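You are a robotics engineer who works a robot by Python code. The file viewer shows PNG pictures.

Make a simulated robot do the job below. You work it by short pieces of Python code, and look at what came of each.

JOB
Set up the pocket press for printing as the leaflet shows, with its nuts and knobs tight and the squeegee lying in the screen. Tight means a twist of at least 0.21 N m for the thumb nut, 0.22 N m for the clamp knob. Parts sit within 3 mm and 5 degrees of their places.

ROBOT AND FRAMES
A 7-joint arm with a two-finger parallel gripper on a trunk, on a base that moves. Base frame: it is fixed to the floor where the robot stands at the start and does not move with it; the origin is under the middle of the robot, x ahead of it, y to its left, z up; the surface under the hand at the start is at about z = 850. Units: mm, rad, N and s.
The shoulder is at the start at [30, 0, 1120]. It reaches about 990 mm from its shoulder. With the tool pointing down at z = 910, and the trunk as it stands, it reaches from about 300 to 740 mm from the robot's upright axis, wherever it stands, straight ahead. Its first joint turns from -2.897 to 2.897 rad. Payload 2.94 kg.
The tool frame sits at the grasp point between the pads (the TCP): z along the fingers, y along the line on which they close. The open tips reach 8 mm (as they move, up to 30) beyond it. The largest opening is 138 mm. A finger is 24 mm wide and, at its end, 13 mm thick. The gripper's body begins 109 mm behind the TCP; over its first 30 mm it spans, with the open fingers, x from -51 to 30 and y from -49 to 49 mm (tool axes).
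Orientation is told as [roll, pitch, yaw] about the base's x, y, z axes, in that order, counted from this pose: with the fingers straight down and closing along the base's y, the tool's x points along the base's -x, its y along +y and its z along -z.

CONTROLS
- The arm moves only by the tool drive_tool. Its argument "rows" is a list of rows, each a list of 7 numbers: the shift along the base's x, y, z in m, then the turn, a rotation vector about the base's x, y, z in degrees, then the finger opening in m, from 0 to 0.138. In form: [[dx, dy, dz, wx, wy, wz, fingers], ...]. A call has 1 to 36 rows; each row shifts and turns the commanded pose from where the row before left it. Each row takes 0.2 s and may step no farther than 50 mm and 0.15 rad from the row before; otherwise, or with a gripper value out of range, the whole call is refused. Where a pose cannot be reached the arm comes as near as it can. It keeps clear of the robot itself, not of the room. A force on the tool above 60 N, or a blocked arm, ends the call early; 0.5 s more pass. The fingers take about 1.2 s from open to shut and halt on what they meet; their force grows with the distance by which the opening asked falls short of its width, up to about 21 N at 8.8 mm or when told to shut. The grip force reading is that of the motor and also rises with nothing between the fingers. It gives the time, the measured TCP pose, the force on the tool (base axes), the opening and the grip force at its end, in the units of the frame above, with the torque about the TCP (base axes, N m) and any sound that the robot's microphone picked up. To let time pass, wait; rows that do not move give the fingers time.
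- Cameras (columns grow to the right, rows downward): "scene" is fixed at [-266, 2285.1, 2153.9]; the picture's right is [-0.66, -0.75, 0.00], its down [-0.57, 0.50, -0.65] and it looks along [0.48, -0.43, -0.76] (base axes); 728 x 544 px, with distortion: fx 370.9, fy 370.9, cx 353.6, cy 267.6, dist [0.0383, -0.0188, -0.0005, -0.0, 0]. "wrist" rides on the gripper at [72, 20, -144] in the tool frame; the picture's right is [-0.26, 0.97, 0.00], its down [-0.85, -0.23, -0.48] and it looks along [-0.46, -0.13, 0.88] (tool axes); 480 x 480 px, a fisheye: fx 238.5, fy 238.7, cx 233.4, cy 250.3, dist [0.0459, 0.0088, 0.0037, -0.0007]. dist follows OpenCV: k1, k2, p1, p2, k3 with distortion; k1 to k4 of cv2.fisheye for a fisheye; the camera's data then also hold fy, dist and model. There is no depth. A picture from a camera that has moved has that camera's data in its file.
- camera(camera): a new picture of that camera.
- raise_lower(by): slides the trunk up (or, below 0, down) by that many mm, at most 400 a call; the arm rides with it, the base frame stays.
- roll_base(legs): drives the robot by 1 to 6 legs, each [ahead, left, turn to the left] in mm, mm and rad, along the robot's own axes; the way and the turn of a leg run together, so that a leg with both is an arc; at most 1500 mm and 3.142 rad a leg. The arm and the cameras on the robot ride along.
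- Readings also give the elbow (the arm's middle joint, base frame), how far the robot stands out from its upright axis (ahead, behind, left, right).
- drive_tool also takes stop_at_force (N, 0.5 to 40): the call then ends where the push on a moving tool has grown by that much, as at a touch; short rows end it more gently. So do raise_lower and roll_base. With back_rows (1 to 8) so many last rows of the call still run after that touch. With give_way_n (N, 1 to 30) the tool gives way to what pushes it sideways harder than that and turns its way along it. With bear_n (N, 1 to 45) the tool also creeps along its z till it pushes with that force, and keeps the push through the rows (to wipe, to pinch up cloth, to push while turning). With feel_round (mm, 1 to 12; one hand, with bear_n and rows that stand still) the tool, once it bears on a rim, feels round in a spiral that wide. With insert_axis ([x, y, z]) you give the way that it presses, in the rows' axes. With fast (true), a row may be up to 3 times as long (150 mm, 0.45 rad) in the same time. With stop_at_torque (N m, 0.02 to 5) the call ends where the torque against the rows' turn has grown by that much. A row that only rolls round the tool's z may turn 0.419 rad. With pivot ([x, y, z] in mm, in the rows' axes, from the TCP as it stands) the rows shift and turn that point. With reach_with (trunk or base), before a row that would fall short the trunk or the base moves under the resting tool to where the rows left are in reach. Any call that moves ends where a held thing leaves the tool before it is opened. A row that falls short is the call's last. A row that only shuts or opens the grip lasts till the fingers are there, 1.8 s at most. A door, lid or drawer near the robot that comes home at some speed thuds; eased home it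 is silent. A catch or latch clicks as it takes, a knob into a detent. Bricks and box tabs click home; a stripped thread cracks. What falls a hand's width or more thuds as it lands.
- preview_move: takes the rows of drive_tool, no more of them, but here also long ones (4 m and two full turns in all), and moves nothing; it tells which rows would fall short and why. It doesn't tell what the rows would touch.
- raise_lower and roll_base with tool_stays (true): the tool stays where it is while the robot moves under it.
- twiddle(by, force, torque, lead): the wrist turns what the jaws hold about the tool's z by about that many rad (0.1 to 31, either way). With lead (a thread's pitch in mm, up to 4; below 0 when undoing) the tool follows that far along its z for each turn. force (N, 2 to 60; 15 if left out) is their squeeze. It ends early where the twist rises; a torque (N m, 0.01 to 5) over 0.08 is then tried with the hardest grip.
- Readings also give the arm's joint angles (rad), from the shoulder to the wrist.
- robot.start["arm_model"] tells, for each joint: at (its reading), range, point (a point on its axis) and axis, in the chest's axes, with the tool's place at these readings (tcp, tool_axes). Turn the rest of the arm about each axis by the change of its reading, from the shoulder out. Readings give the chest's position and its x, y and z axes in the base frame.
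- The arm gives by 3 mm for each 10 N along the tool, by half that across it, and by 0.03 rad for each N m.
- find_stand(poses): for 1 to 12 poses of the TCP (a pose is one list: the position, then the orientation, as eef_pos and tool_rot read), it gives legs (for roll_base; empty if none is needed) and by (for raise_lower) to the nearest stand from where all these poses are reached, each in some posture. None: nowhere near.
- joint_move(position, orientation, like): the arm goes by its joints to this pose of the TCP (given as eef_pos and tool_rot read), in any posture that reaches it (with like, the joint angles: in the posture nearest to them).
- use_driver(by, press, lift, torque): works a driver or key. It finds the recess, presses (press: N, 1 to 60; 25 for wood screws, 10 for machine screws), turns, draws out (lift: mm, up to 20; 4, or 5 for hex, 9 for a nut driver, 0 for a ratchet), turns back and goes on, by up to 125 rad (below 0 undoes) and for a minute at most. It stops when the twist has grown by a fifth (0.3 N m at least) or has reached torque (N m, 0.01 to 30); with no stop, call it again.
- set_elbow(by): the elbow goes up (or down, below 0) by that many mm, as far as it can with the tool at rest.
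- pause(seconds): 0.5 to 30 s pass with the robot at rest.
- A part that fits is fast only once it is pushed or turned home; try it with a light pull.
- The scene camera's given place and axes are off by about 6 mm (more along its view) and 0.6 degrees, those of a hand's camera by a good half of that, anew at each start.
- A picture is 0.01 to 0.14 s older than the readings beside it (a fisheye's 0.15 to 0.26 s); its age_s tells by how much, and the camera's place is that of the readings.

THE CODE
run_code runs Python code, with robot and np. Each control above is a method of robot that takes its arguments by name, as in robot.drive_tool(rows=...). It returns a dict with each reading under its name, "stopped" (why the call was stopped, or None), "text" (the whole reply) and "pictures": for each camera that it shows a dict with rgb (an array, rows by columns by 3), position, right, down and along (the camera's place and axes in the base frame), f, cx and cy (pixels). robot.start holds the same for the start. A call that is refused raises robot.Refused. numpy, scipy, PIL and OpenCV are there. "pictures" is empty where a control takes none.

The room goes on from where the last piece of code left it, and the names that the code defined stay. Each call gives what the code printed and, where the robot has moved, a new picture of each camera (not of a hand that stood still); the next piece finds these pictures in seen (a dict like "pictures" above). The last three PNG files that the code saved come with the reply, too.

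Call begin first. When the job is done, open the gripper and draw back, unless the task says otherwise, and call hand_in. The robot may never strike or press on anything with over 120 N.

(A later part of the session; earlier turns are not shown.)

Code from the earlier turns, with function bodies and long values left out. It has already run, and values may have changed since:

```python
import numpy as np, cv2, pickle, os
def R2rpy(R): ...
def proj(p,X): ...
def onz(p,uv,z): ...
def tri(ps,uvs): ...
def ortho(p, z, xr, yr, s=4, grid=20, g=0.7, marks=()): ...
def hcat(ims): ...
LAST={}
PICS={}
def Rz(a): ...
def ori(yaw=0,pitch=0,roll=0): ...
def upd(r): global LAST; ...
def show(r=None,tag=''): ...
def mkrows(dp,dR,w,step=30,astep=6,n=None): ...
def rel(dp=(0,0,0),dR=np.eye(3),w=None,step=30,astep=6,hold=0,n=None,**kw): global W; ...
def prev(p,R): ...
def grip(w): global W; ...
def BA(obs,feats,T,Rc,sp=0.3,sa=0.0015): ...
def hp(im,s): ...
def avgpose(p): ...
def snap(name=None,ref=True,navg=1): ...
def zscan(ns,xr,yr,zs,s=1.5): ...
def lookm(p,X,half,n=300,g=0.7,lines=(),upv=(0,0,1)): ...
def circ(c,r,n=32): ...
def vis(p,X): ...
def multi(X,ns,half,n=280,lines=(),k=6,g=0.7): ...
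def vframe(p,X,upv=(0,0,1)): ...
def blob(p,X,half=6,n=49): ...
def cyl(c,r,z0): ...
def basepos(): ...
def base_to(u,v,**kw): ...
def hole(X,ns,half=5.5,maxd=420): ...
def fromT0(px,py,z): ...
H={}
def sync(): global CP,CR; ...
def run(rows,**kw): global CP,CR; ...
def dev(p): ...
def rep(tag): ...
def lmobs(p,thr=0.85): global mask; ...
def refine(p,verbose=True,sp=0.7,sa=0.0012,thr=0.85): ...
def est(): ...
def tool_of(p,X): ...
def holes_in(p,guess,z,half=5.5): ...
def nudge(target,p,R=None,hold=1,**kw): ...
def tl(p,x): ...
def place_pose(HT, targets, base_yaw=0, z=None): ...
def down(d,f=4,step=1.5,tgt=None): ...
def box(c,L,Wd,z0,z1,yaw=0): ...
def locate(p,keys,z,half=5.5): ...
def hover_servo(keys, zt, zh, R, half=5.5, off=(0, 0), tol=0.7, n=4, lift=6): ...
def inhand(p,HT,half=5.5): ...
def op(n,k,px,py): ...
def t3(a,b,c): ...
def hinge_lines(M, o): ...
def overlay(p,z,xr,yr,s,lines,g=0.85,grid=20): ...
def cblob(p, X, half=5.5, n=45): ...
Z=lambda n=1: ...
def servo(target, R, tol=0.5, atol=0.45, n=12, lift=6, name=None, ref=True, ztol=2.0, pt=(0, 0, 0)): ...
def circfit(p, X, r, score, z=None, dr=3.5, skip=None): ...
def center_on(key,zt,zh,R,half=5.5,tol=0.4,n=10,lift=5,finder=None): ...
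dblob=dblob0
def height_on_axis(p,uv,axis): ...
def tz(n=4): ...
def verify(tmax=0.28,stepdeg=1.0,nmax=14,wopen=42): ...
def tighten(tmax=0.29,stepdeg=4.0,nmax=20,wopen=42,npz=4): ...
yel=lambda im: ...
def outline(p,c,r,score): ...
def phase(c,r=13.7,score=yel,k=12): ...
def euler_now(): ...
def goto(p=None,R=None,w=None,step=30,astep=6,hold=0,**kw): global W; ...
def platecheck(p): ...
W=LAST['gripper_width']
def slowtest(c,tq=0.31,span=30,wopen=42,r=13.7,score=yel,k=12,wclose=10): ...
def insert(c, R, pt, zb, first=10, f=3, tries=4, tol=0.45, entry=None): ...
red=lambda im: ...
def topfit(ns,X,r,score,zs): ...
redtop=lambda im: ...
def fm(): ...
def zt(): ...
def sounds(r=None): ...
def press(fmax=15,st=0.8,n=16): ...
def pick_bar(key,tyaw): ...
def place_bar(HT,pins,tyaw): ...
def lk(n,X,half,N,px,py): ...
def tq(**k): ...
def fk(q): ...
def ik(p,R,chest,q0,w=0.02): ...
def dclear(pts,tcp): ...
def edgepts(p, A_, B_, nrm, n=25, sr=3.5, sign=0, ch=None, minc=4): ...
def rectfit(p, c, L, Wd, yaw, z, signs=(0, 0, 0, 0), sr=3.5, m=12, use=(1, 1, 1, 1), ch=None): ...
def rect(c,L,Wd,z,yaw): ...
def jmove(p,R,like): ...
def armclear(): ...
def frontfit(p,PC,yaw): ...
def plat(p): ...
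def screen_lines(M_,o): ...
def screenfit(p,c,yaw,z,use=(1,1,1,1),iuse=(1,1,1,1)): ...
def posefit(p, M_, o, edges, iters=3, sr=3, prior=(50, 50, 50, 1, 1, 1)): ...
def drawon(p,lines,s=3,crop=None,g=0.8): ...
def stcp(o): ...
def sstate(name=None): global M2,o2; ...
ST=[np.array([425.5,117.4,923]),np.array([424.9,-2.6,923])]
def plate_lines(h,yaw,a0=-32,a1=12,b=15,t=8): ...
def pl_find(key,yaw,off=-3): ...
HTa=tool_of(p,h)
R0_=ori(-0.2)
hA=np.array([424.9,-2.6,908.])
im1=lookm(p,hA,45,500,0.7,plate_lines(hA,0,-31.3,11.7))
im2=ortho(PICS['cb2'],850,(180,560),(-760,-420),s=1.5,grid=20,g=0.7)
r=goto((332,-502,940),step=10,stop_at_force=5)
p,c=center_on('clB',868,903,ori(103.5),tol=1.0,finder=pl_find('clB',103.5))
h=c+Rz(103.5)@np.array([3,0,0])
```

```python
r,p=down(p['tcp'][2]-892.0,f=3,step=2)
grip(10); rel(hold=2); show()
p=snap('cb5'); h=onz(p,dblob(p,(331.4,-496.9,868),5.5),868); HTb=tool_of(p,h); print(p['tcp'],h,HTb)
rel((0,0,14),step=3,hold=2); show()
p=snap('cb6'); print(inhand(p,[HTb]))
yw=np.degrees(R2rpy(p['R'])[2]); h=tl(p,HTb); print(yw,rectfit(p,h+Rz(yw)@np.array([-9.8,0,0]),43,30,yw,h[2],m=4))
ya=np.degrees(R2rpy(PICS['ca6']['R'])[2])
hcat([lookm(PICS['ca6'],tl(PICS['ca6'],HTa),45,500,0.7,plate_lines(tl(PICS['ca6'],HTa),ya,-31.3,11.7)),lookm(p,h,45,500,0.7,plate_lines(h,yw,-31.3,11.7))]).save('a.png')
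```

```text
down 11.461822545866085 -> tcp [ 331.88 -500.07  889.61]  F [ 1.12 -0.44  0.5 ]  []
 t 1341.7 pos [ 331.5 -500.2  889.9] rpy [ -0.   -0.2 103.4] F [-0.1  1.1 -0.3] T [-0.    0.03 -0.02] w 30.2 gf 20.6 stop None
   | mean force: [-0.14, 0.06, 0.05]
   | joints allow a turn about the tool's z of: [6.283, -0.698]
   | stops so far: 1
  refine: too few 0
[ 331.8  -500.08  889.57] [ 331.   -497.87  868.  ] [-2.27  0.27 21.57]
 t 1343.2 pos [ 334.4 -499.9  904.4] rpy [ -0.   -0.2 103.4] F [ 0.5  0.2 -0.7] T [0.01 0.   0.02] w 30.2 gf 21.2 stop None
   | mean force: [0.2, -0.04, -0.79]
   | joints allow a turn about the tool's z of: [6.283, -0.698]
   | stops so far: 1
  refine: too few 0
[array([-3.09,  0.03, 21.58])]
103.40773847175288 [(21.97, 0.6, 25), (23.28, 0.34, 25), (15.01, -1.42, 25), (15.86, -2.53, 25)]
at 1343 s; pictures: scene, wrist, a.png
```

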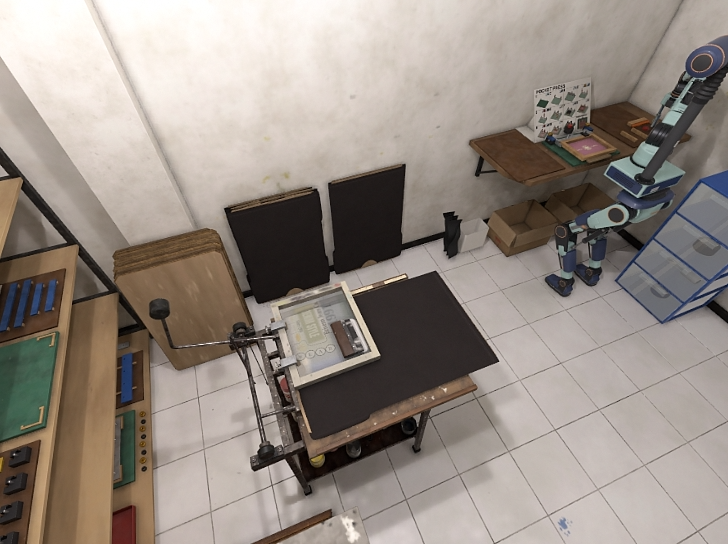

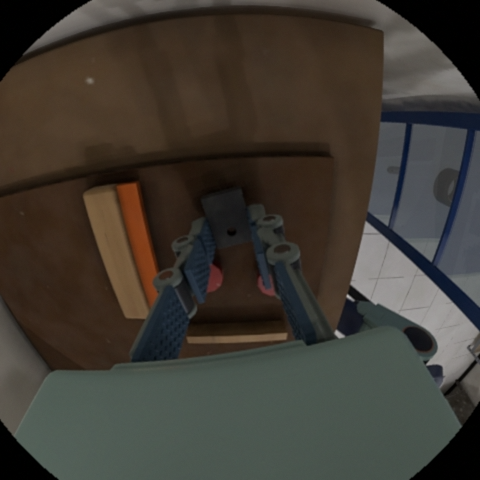

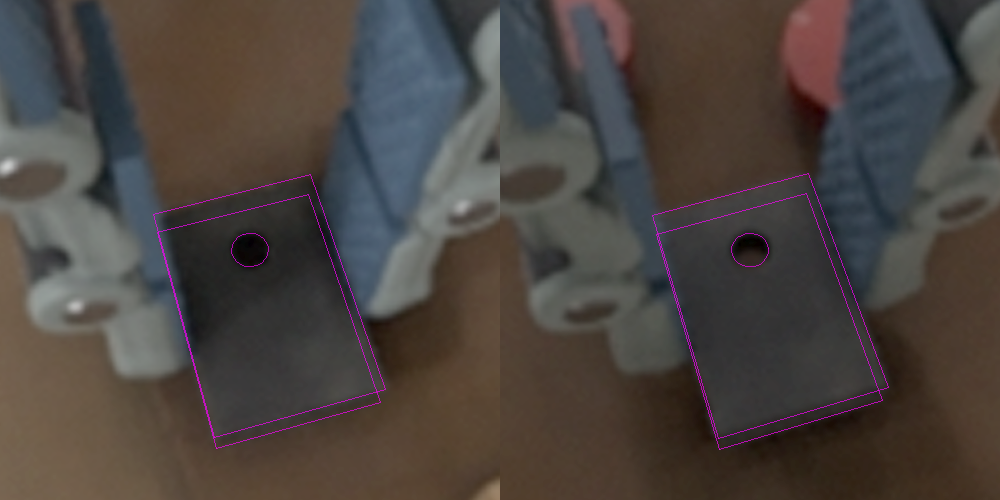

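```python
goto((None,None,960),step=12)
goto((370,-380,995),ori(60),step=20)
pt=np.array([-2.5,0.2,31.5]); c=ST[0]+(0,0,3.5)-R0_@pt; print(c)
goto((c[0]-10,-150,995),R0_,step=25)
goto((c[0],c[1],995),R0_,step=25); goto(c+(0,0,6),step=6,hold=1)
ok,p=insert(c,R0_,pt,pt[2],first=9,f=3,tries=2,tol=0.45)
print(ok); p=snap('cb8')
lookm(p,tl(p,HTb),45,600,0.7,[circ(ST[0],3)]).save('a.png')
```

```text
[423.   117.21 958.  ]
  refine n= [24  1  0] [0.93 0.11 1.39] [-0.04 -0.05  0.04] med px [0.09, 0.14]
  servo -0.4,0.9 | 0.2,-0.9 | -0.7,0.0 | -0.0,0.2  final [-0.05  0.15  0.22] ang [ 0.25  0.2  -0.09]
down 9 -> tcp [423.45 118.12 950.7 ] lat err [-0.45 -0.91] F [-0.54  0.02 -0.8 ]  []
  bottom at 919.2
True
  refine n= [16  1  0] [0.55 0.32 1.56] [-0.01 -0.02  0.02] med px [0.06, 0.03]
at 1359 s; pictures: scene, wrist, a.png
```

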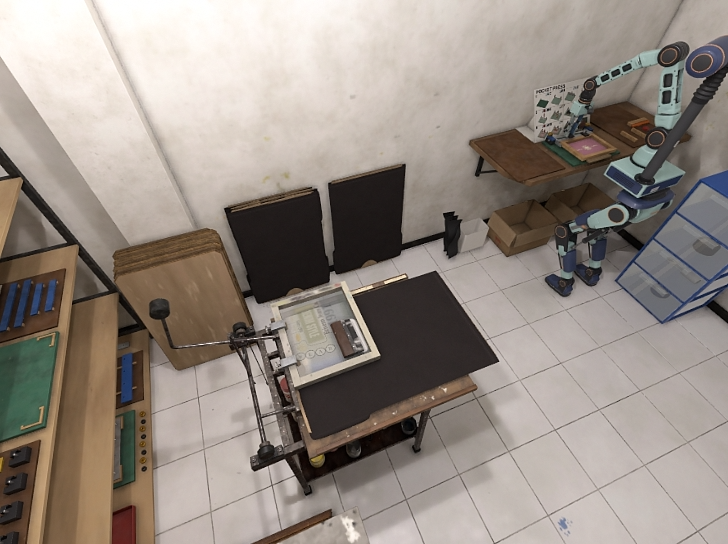

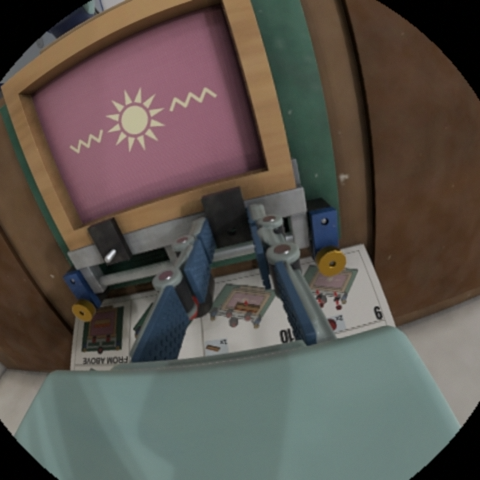

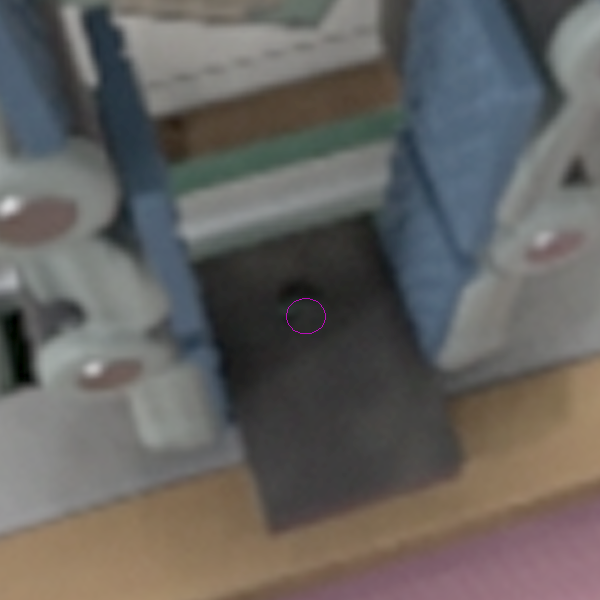

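```python
r,p=down(10,f=5,step=1.5,tgt=c); print('bottom',p['tcp'][2]-pt[2])
if not r['stopped']:
    r,p=down(6,f=5,step=1.5,tgt=c); print('bottom',p['tcp'][2]-pt[2])
if not r['stopped']:
    r,p=down(7,f=3.5,step=0.8,tgt=c); print('bottom',p['tcp'][2]-pt[2])
print(fm(), np.degrees(R2rpy(p['R'])))
PICS['cb9']=p
lookm(p,tl(p,HTb),45,600,0.7,[circ(ST[0],3)]).save('a.png')
```

```text
down 10 -> tcp [421.99 117.36 940.21] lat err [ 1.01 -0.15] F [-0.21  0.56 -0.7 ]  []
bottom 908.7060975891378
down 6 -> tcp [422.89 116.95 934.91] lat err [0.11 0.26] F [ 0.43 -0.59 -1.6 ]  []
bottom 903.4101691809714
down 7 -> tcp [421.74 116.79 931.16] lat err [1.26 0.42] F [-0.11 -0.57  1.  ] STOP []
bottom 899.6627166763599
[0.77 0.55 0.9 ] [-0.19 -0.19 -0.11]
at 1364 s; pictures: scene, wrist, a.png
```

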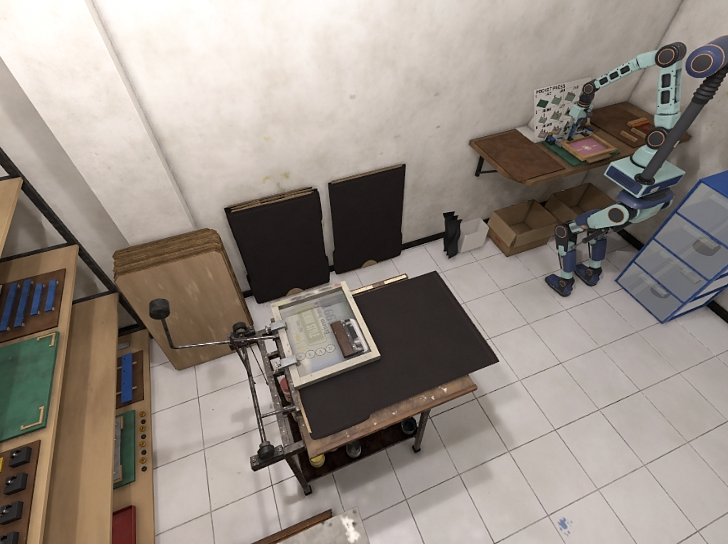

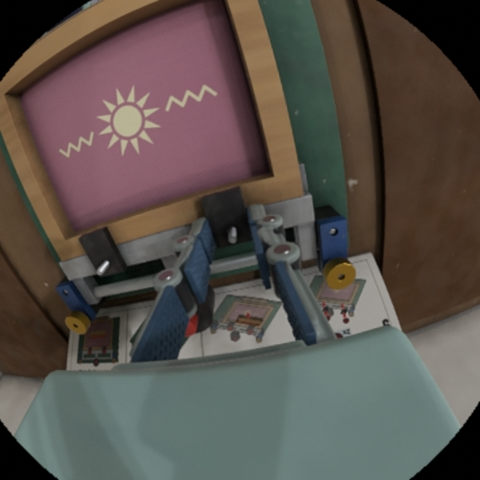

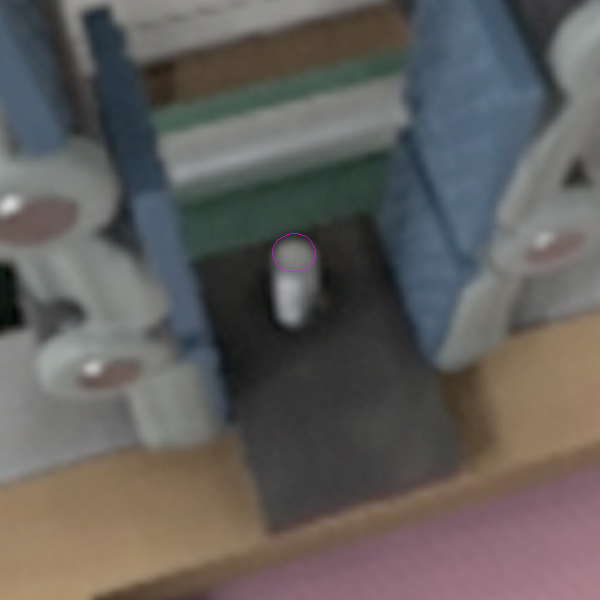

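```python
grip(44); rel((0,0,30),step=5); goto((440,58,1000),w=110,step=15,hold=1)
p=snap('cb10')
ims=[]
for X in ST:
    h=np.array([X[0],X[1],908.]); print(rectfit(p,h+np.array([-9.8,0,0]),43,30,0,908,m=4)); ims.append(lookm(p,h,45,450,0.7,plate_lines(h,0,-31.3,11.7)))
hcat(ims).save('a.png')
for k in('knA','knB'):
    for n in('cb1','cb2','cb3'):
        X,r=circfit(PICS[n],H[k],17,red); print(k,n,X,round(r,2),outline(PICS[n],X,r,red)[1][12])
```

```text
refine n= [27  0  0] [ 0.15  4.04 -2.38] [-0.07 -0.02  0.  ] med px [0.12]
[(20.68, 1.16, 25), (22.64, -0.79, 25), (14.17, -0.28, 25), (17.26, -7.21, 24)]
[(21.29, -1.02, 25), (22.19, 0.32, 25), (16.71, 0.3, 25), (16.93, 4.15, 25)]
knA cb1 [ 359.31 -448.09  875.07] 17.02 (np.float64(0.14), np.float64(1.0))
knA cb2 [ 358.17 -449.78  875.07] 16.89 (np.float64(0.14), np.float64(0.9))
knA cb3 [ 358.24 -449.26  875.07] 16.87 (np.float64(0.15), np.float64(1.9))
knB cb1 [ 294.61 -442.07  874.67] 17.0 (np.float64(0.14), np.float64(14.1))
knB cb2 [ 293.52 -443.4   874.67] 16.76 (np.float64(0.19), np.float64(-14.2))
knB cb3 [ 293.8  -443.25  874.67] 16.91 (np.float64(0.15), np.float64(-14.7))
at 1368 s; pictures: scene, wrist, a.png
```

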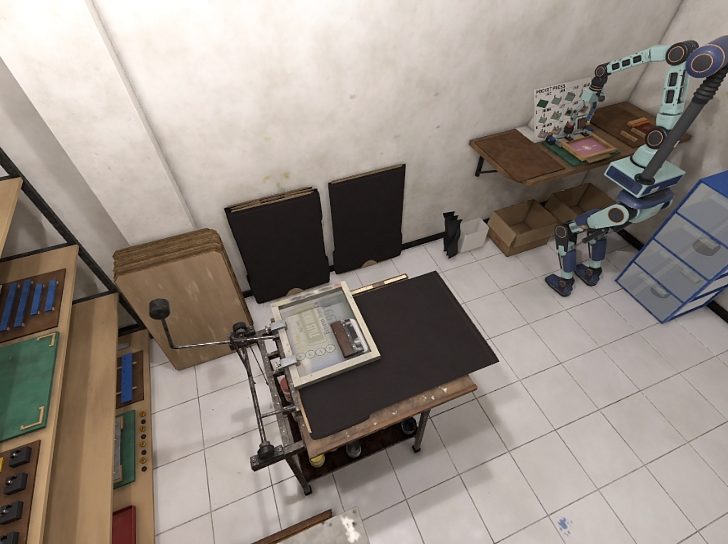

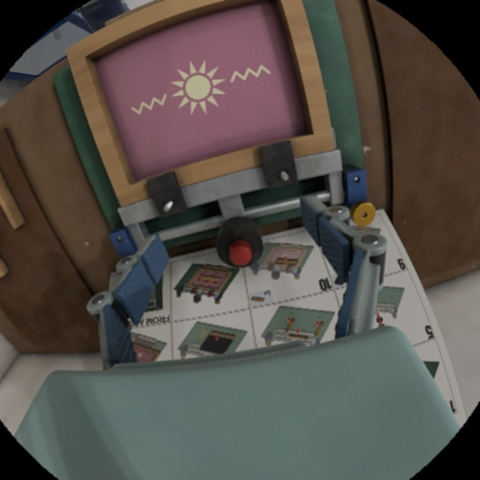

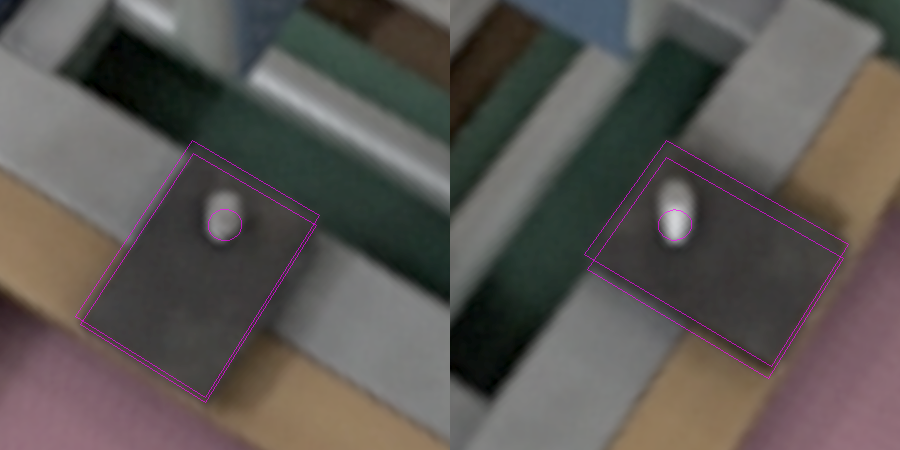

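```python
goto((400,-250,1000),ori(-13.7),w=48,step=30)
goto((358,-449,960),step=25); goto((358.3,-449.4,915),step=8,hold=1)
def kn_find(key):
    def f(p):
        X,r=circfit(p,H[key],17,red); h=onz(p,dblob(p,X,5.5,ch=0),X[2]); f.last=(X,r,h); return X
    return f
kf=kn_find('knA')
p,c=center_on('knA',875,910,ori(-13.7),tol=0.4,finder=kf); print(kf.last)
PICS['ka1']=p
lookm(p,c,35,500,0.7,[circ(c,17),circ(c,3)]).save('a.png')
```

```text
centre 0.3,1.9,6.4 | -0.9,-1.1,1.9 | 0.7,-1.6,-0.8 | 1.0,0.1,-2.5 | 0.5,-0.3,0.9 | 0.0,0.5,-0.2
(array([ 358.44, -449.27,  875.07]), np.float64(16.99242401707632), array([ 359.15, -449.4 ,  875.07]))
at 1381 s; pictures: scene, wrist, a.png
```

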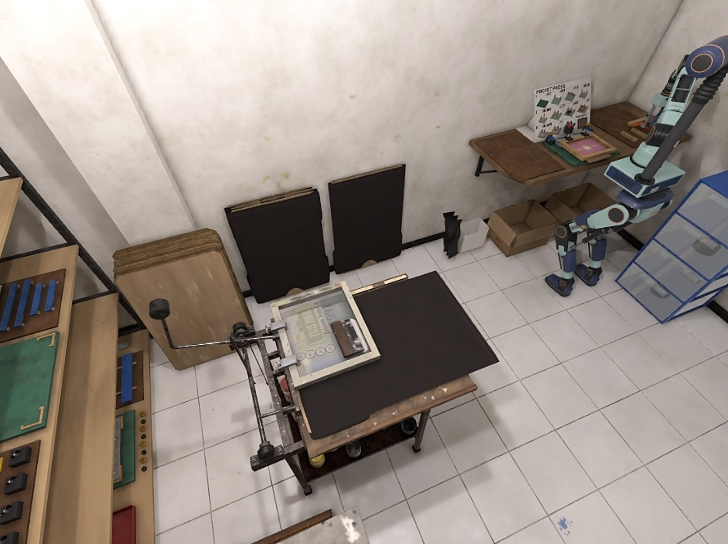

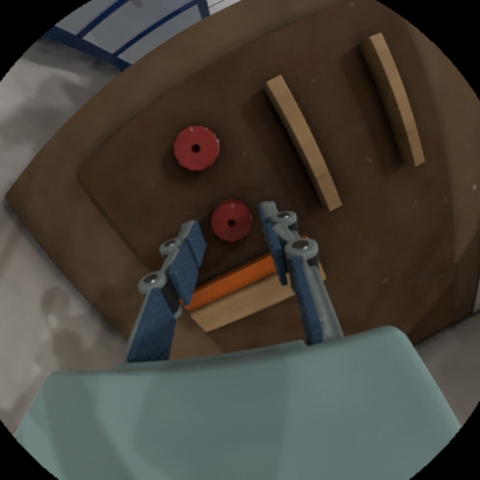

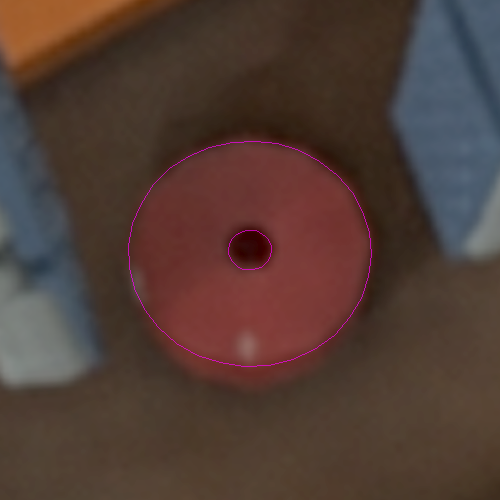

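```python
r,p=down(p['tcp'][2]-894,f=3,step=2)
def kh_find(key,zt=875):
    return lambda p: onz(p,dblob(p,(H[key][0],H[key][1],zt),5.5,ch=0),zt)
p,c=center_on('knA',875,893.5,ori(-13.7),tol=0.35,finder=kh_find('knA'),lift=4)
grip(10); rel(hold=2); show()
p=snap('ka2',ref=False); h=kh_find('knA')(p); HTk=tool_of(p,h); print(p['tcp'],h,HTk)
lookm(p,h,35,500,0.7,[circ(h,17),circ(h,3),circ(h-(0,0,16),17)]).save('a.png')
```

```text
down 15.840072395622542 -> tcp [ 357.84 -449.02  893.21]  F [0.41 1.21 0.7 ]  []
  centre 0.1,0.8,-0.3
 t 1384.4 pos [ 358.5 -448.8  893.5] rpy [  0.1  -0.1 -14. ] F [-0.   0.1 -0.2] T [ 0.06 -0.01 -0.01] w 32.8 gf 20.4 stop None
   | mean force: [-0.15, 0.01, -0.13]
   | joints allow a turn about the tool's z of: [4.189, -2.793]
   | stops so far: 1
[ 357.74 -449.05  893.16] [ 358.58 -449.07  875.  ] [-0.79  0.17 18.16]
at 1384 s; pictures: scene, wrist, a.png
```

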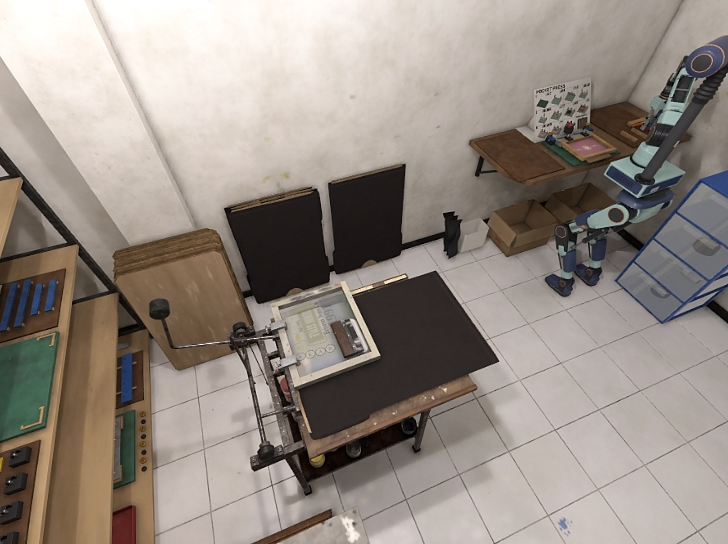

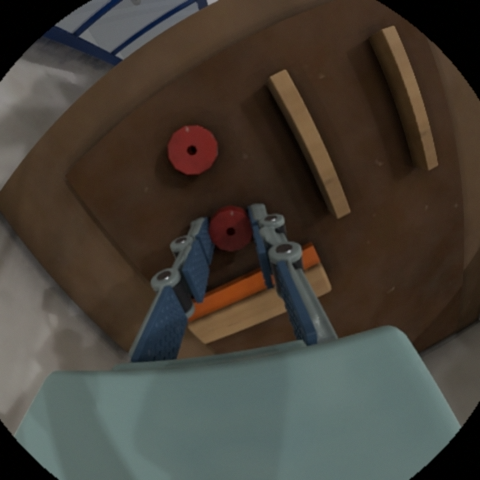

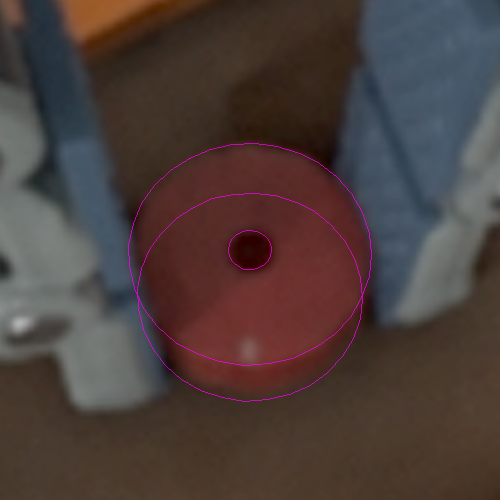

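```python
def regrip(key,zt=875,tol=0.35,n=6):
    for i in range(n):
        p=snap(ref=False); h=onz(p,dblob(p,tl(p,(0,0,p['tcp'][2]-zt)),5.5,ch=0),zt); t=tool_of(p,h); print('  in hand',t,p['tcp'])
        if abs(t[0])<tol or i==n-1: break
        grip(42); d=p['R']@np.array([t[0],0,0]); d[2]=893.5-p['tcp'][2]
        run(mkrows(d+(0,0,4),np.eye(3),W,n=1)+Z()+mkrows(np.array([0,0,-4.]),np.eye(3),W,n=2)+Z(2))
        grip(10); rel(hold=2)
    return p,t
p,HTk=regrip('knA'); show()
```

```text
in hand [-0.78  0.16 18.16] [ 357.74 -449.05  893.16]
  in hand [-0.06  0.3  17.5 ] [ 358.8  -447.46  892.5 ]
 t 1387.8 pos [ 359.2 -447.6  892.1] rpy [  0.1  -0.1 -14. ] F [ 0.4 -0.7 -0.3] T [-0.01 -0.04  0.  ] w 32.4 gf 20.9 stop None
   | mean force: [0.1, 0.04, -0.01]
   | joints allow a turn about the tool's z of: [4.189, -2.793]
   | stops so far: 1
at 1388 s; pictures: scene, wrist
```

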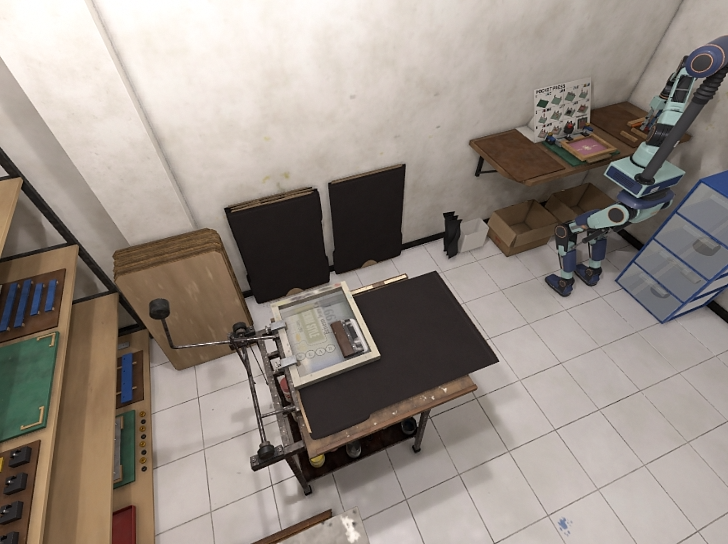

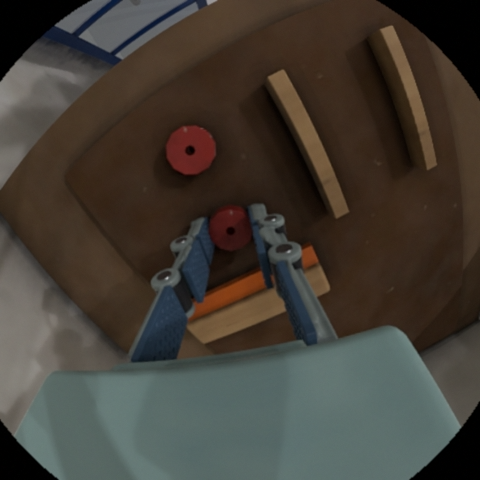

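```python
rel((0,0,20),step=4); goto((None,None,990),step=15)
Rk=ori(70); pt=np.array([HTk[0],HTk[1]*0.5,33.8]); c=ST[1]+(0,0,3.5)-Rk@pt; print(c)
goto((c[0],c[1],990),Rk,step=25); goto(c+(0,0,6),step=6,hold=1)
p=snap('ka3'); print(tool_of(p,onz(p,dblob(p,tl(p,HTk),5.5,ch=0),tl(p,HTk)[2])))
ok,p=insert(c,Rk,pt,pt[2],first=8,f=3,tries=2,tol=0.45)
print(ok); p=snap('ka4')
lookm(p,tl(p,HTk),45,600,0.7,[circ(ST[1],3)]).save('a.png')
```

```text
[425.02  -2.71 960.3 ]
  refine n= [29  0  0] [-0.34 -0.7   0.43] [ 0.15 -0.03  0.11] med px [0.13]
[ 0.2   0.26 17.5 ]
  refine n= [29  0  0] [-0.34 -0.69  0.44] [ 0.15 -0.03  0.11] med px [0.13]
  servo -0.1,-0.2 | 0.3,-1.3 | -1.4,0.8 | -1.2,0.9 | -0.0,0.4  final [-0.    0.43  0.66] ang [0.06 0.2  0.09]
down 8 -> tcp [423.9   -3.28 954.34] lat err [1.12 0.57] F [1.9  2.39 1.5 ]  []
  bottom at 920.5
True
  refine n= [27  0  0] [0.67 0.09 0.9 ] [ 0.1  -0.05  0.08] med px [0.12]
at 1403 s; pictures: scene, wrist, a.png
```

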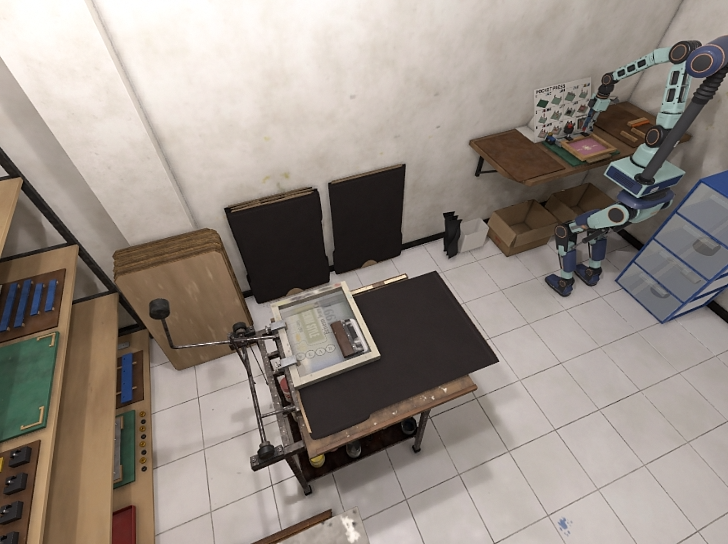

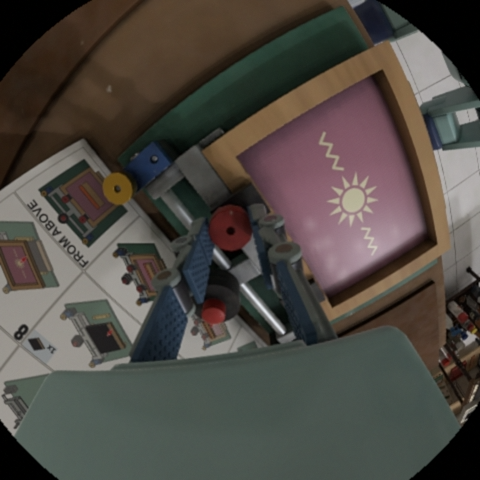

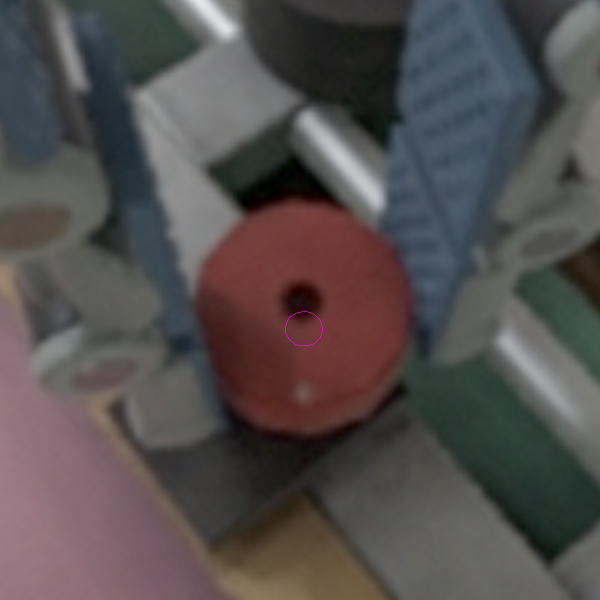

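```python
print(fm()); rel((0.6,0.6,0),n=1,hold=1); print(fm())
r,p=down(4,f=4,step=1.0,tgt=c); print('bottom',p['tcp'][2]-pt[2],fm())
if not r['stopped']:
    r,p=down(7,f=4,step=0.8,tgt=c); print('bottom',p['tcp'][2]-pt[2],fm())
PICS['ka5']=p; show()
```

```text
[0.91 1.69 0.46]
[ 0.19  0.44 -0.36]
down 4 -> tcp [425.37  -3.26 950.31] lat err [-0.36  0.55] F [-3.11  0.36  1.1 ]  []
bottom 916.5118878905961 [-2.23  0.01  0.55]
down 7 -> tcp [425.06  -3.08 946.83] lat err [-0.04  0.37] F [-1.09 -0.5  -0.9 ] STOP []
bottom 913.026945525401 [-1.5  -0.44 -0.26]
 t 1409.1 pos [425.2  -2.3 947.4] rpy [-0.1  0.1 70.2] F [-1.7 -1.2 -0.7] T [-0.01  0.08 -0.03] w 31.3 gf 20.5 stop None
   | mean force: [-1.56, 0.1, -0.26]
   | stops so far: 1
at 1409 s; pictures: scene, wrist
```

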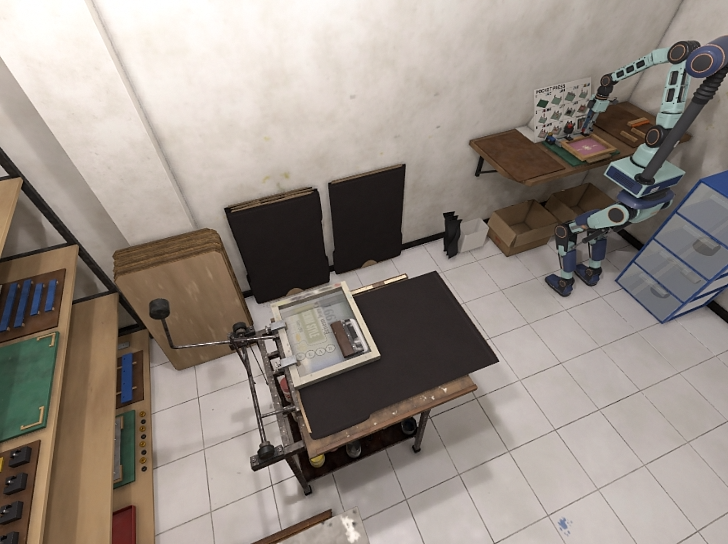

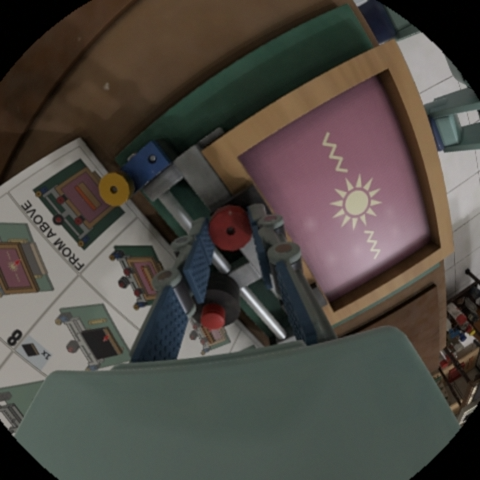

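```python
rel((-0.3,0,0),n=1,hold=1)
r=rel(dR=Rz(-160),n=20,bear_n=3,stop_at_torque=0.15); show(); print(r['text'][-600:])
sync(); p=snap('ka6'); print(p['tcp'],p['tcp'][2]-pt[2])
lookm(p,tl(p,HTk),60,600,0.7,plate_lines(np.array([424.9,-2.6,908]),0,-31.3,11.7)).save('a.png')
```

```text
t 1414.1 pos [425.7  -4.1 945.6] rpy [ -0.1   0.1 -90.1] F [-1.8 -3.1  5.4] T [-0.18  0.18  0.04] w 31.3 gf 20.7 stop None
   | joints allow a turn about the tool's z of: [2.443, -5.411]
   | stops so far: 1
 1414.1
eef_pos: [398.6, -149.4, 945.6]
tool_rot: [-0.001, 0.001, -1.921]
wrist_force: [-2.8, -2.3, 5.4]
ft_torque: [-0.11, 0.23, 0.04]
gripper_width: 31.3
gripper_force: 20.7
joint angles: [-0.173, 0.358, -0.288, 2.021, 0.143, 0.782, 1.395]
elbow: [160.6, -16.2, 1440.7]
joints allow a turn about the tool's z of: [2.443, -5.411]
trunk travel left (down, up): [-337.0, 117.0]
robot x, y, heading: [-22.1, 24.6, -0.33]
stands out: [500.0, 283.0, 283.0, 283.0]
chest position: [-19.6, 27.0, 1116.1]
chest axes: [[0.9466, -0.3223, 0.0006], [0.3223, 0.9466, 0.0002], [-0.0007, 0.0, 1.0]]
stops so far: 1
  refine n= [7 0 0] [0.23 0.41 0.18] [ 0.   -0.04  1.94] med px [0.11]
[424.82  -2.95 945.84] 912.0423144642313
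at 1414 s; pictures: scene, wrist, a.png
```

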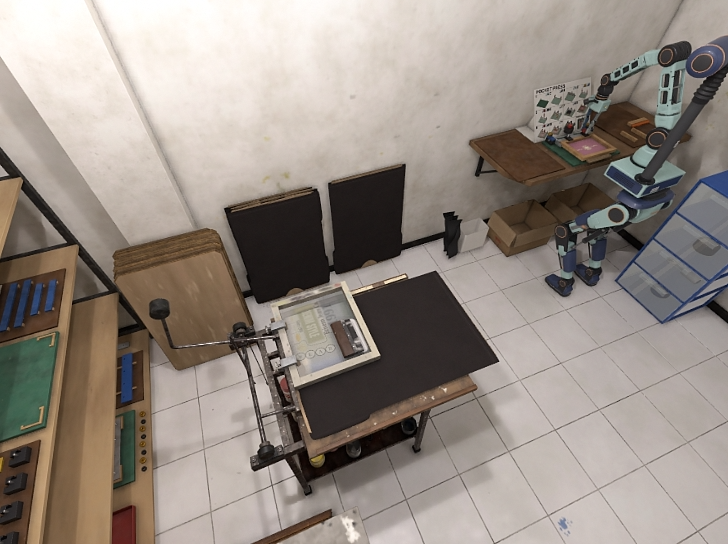

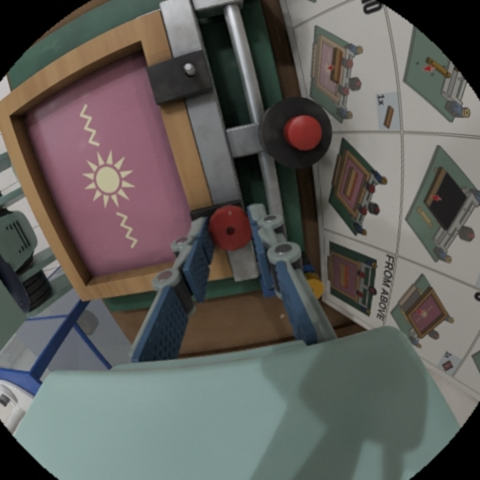

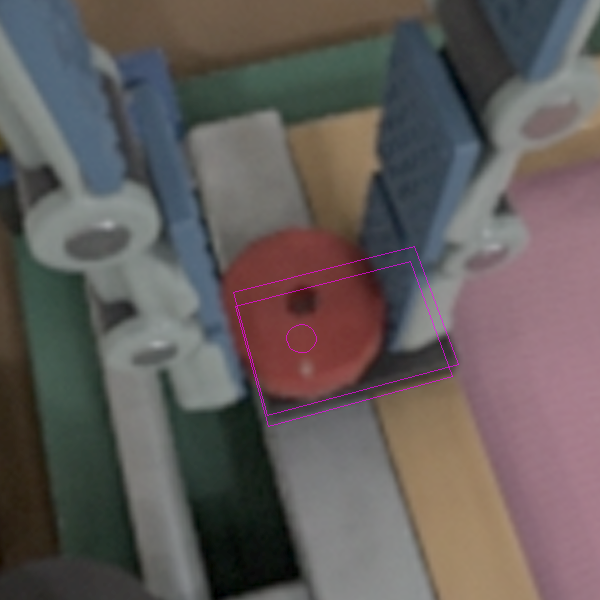

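```python
grip(44); goto(None,ori(0),astep=12,hold=1)
c=np.array([425.0,-2.7,946.0]); p=servo(c,ori(0),tol=0.5,lift=4,name='ka7',ztol=1.2)
kt=946-17.5-0.3; h=onz(p,dblob(p,(425,-2.7,kt),5.5,ch=0),kt); print(h)
r=robot.twiddle(by=14,force=15,torque=0.30,lead=1.0); upd(r); print(r['text']); sync(); W=LAST['gripper_width']
```

```text
refine: too few 1
  servo -0.8,0.4 | -0.3,-1.6 | 1.1,-0.5 | -0.2,1.2 | 0.3,-0.5  final [ 0.3  -0.45 -0.45] ang [0.02 0.01 0.03]
[425.9   -2.52 928.2 ]
time: 1469.4
eef_pos: [398.4, -147.8, 943.5]
tool_rot: [-0.001, 0.0, -1.791]
wrist_force: [-0.9, -0.7, -0.2]
mean force: [-0.14, -0.16, -0.1]
ft_torque: [0.03, -0.03, 0.03]
gripper_width: 47.7
gripper_force: 0.1
joint angles: [-0.398, 0.4, -0.557, 2.023, 0.291, 0.796, 1.133]
elbow: [176.3, 10.9, 1436.1]
trunk travel left (down, up): [-337.0, 117.0]
robot x, y, heading: [-22.1, 24.6, -0.33]
stands out: [503.0, 283.0, 283.0, 283.0]
chest position: [-18.9, 27.2, 1117.0]
chest axes: [[0.9466, -0.3223, 0.0], [0.3223, 0.9466, 0.0], [0.0, 0.0, 1.0]]
stops so far: 1
fingers rolled: 13.998
strokes: 6
at 1469 s; pictures: scene, wrist
```

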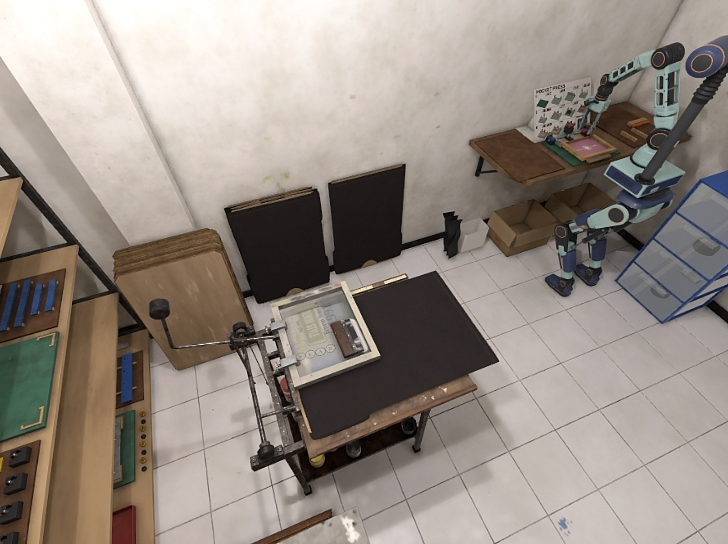

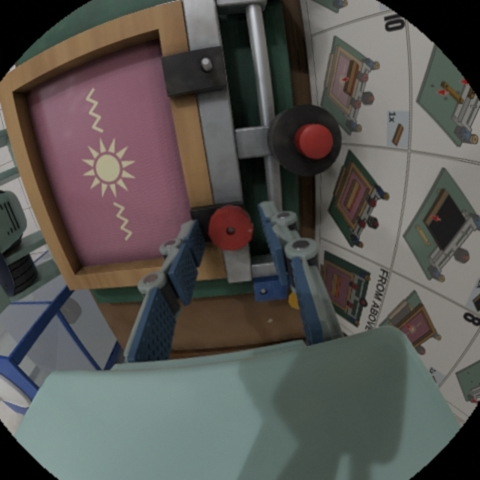

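```python
upd(robot.pause(seconds=0.5)); p=snap('ka8')
goto(None,ori(60),astep=12,hold=3); p=snap('ka9')
def knobtop(names,z0=926,X=None):
    X=np.array([X[0],X[1],z0]); uv=[]
    for n in names:
        Xc,r=circfit(PICS[n],X,16.8,redtop); uv.append(proj(PICS[n],Xc))
    return tri([PICS[n] for n in names],uv)
def holetop(names,z0,X):
    X=np.array([X[0],X[1],z0])
    for it in range(3): X,e=tri([PICS[n] for n in names],[dblob(PICS[n],X,5.5,ch=0) for n in names])
    return X,e
print(knobtop(['ka8','ka9'],926,ST[1]),holetop(['ka8','ka9'],926,ST[1]))
X=np.array([424.9,-2.6,926])
multi(X,['ka7','ka8','ka9'],45,n=400,lines=plate_lines(np.array([424.9,-2.6,908]),0,-31.3,11.7)+[circ(X,17)]).save('a.png')
```

```text
refine n= [31  0  0] [ 0.44  0.19 -0.65] [-0.01 -0.17  0.02] med px [0.11]
  refine n= [19  0  0] [-0.18  0.42  0.8 ] [ 0.02 -0.06  0.09] med px [0.11]
(array([425.02,  -1.82, 922.48]), [0.05, 0.05]) (array([425.05,  -2.49, 926.98]), [0.17, 0.17])
at 1473 s; pictures: scene, wrist, a.png
```

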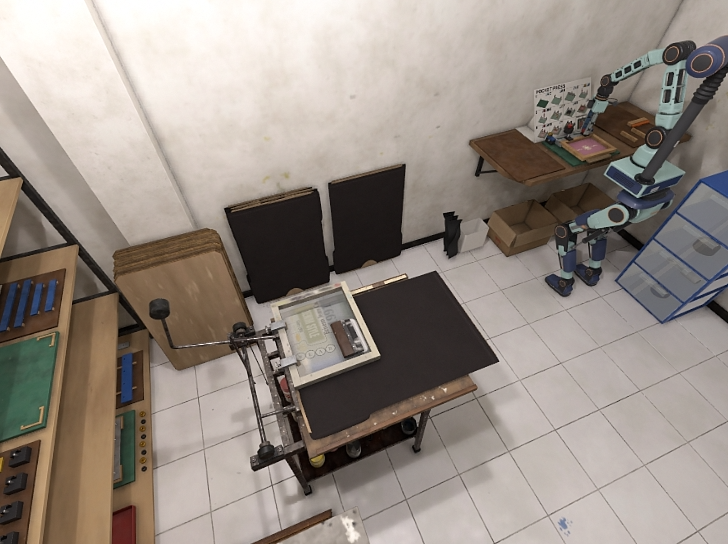

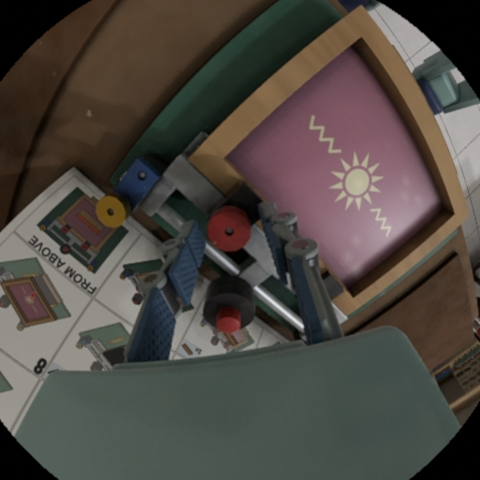

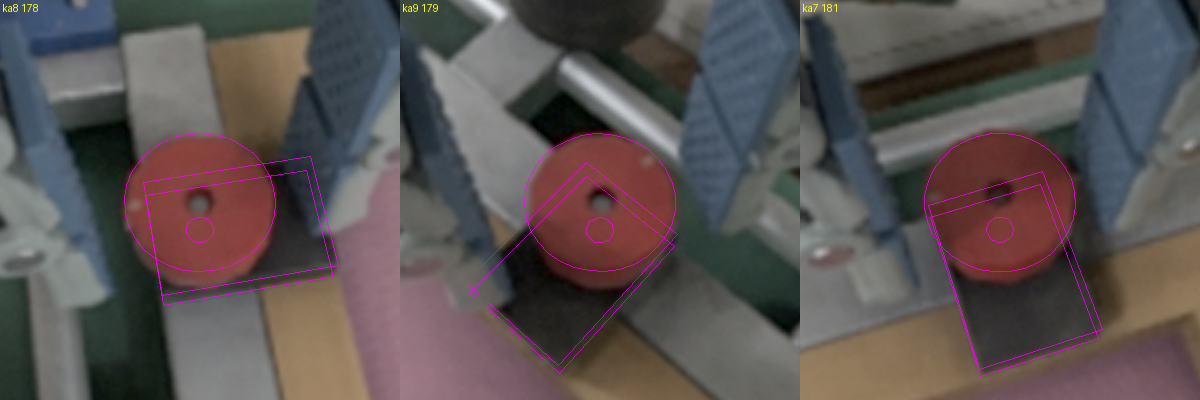

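```python
goto(None,ori(0),astep=12,hold=3)
c=np.array([425.0,-2.7,943.5]); p=servo(c,ori(0),tol=0.5,lift=4,name='ka10',ztol=1.0)
r=robot.twiddle(by=18,force=15,torque=0.33,lead=1.0); upd(r); print(r['text']); sync(); W=LAST['gripper_width']
upd(robot.pause(seconds=0.5)); p=snap('ka11')
lookm(p,X,45,500,0.7,plate_lines(np.array([424.9,-2.6,908]),0,-31.3,11.7)).save('a.png')
```

```text
refine n= [27  0  0] [ 0.71 -0.69  0.06] [-0.02  0.06 -0.12] med px [0.09]
  servo -0.5,0.2 | -0.2,-1.3 | 0.4,-0.3  final [ 0.38 -0.27 -0.49] ang [ 0.14  0.06 -0.08]
time: 1512.2
eef_pos: [397.8, -147.9, 941.3]
tool_rot: [0.007, -0.003, 2.777]
wrist_force: [0.3, 0.5, 0.0]
mean force: [0.01, -0.06, -0.17]
ft_torque: [0.02, 0.04, -0.02]
gripper_width: 48.9
gripper_force: 0.0
joint angles: [-0.717, 0.545, -0.969, 2.026, 0.579, 0.874, 2.602]
elbow: [208.9, 68.1, 1416.3]
trunk travel left (down, up): [-337.0, 117.0]
robot x, y, heading: [-22.1, 24.6, -0.33]
stands out: [548.0, 283.0, 283.0, 283.0]
chest position: [-18.9, 27.2, 1117.0]
chest axes: [[0.9466, -0.3223, 0.0], [0.3223, 0.9466, 0.0], [0.0, 0.0, 1.0]]
stops so far: 1
fingers rolled: 9.25
strokes: 5
stopped: it turns too hard, or the strokes slip, at about 0.31 N m
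  refine n= [27  0  0] [ 0.66  0.45 -0.63] [-0.04  0.02  0.01] med px [0.1]
at 1513 s; pictures: scene, wrist, a.png
```

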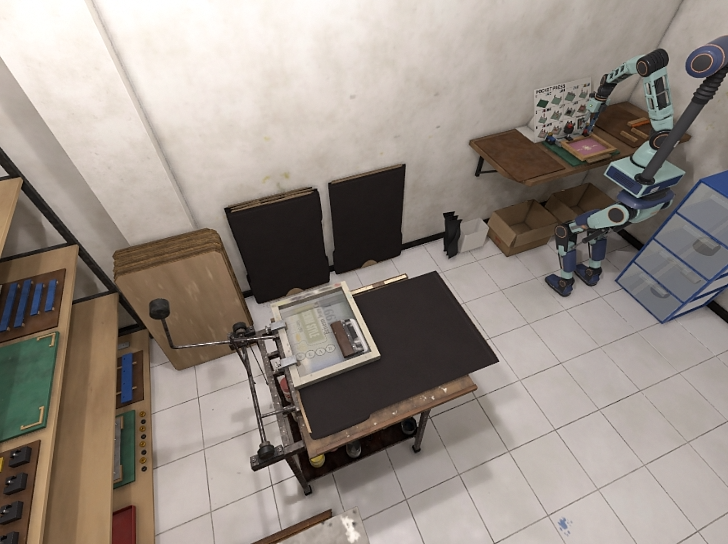

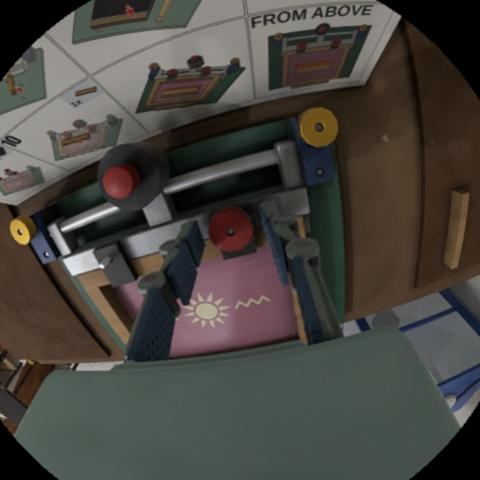

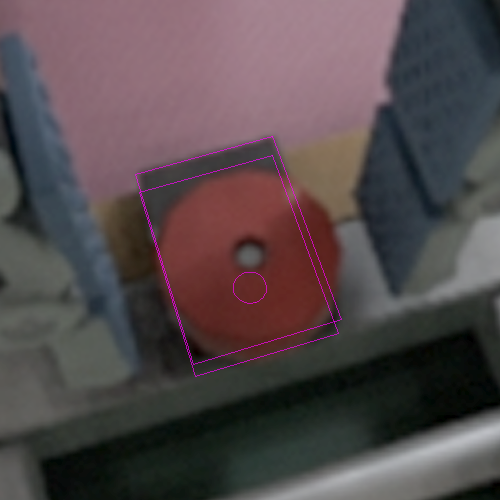

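```python
rel(dR=Rz(100),n=8); rel(dR=Rz(80),n=7,hold=3); sync(); show()
kc=np.array([425.0,-2.6,924.8]); ph=phase(kc,16.9,red,12); print(ph)
def flatyaw(ph,near=10): 
    y=ph+15; return y+30*round((near-y)/30)
y=flatyaw(ph[0]); print(y)
goto(None,ori(y),hold=2)
p=servo(np.array([425.0,-2.7,942.5]),ori(y),tol=0.5,lift=4,name='ka12',ztol=1.0)
slowtest(kc,tq=0.36,wopen=46,r=16.9,score=red)
p=snap('ka13')
lookm(p,X,45,500,0.7,plate_lines(np.array([424.9,-2.6,908]),0,-31.3,11.7)).save('a.png')
```

```text
t 1517.0 pos [424.3  -2.9 940.7] rpy [ 0.3  0.  -0.3] F [-0.6  0.3 -0.8] T [0.01 0.01 0.  ] w 48.9 gf 0.1 stop None
   | mean force: [0.05, -0.06, 0.07]
   | joints allow a turn about the tool's z of: [4.014, -3.84]
   | stops so far: 1
(13.5, 0.15)
-1.5
  refine n= [24  0  0] [0.12 0.19 0.21] [ 0.    0.02 -0.02] med px [0.08]
  servo 0.8,0.6 | 0.1,-0.5  final [ 0.1  -0.51 -0.83] ang [ 0.17 -0.21  0.15]
  slow test: stop True start torque 0.04 hand turned -22.6 w 32.8 33.4 phase (13.3, 0.18) (-8.5, 0.14) F [ 0.52 -0.56  0.3 ]
  refine n= [24  0  0] [ 0.31 -0.46 -0.04] [0.05 0.02 0.16] med px [0.1]
at 1534 s; pictures: scene, wrist, a.png
```

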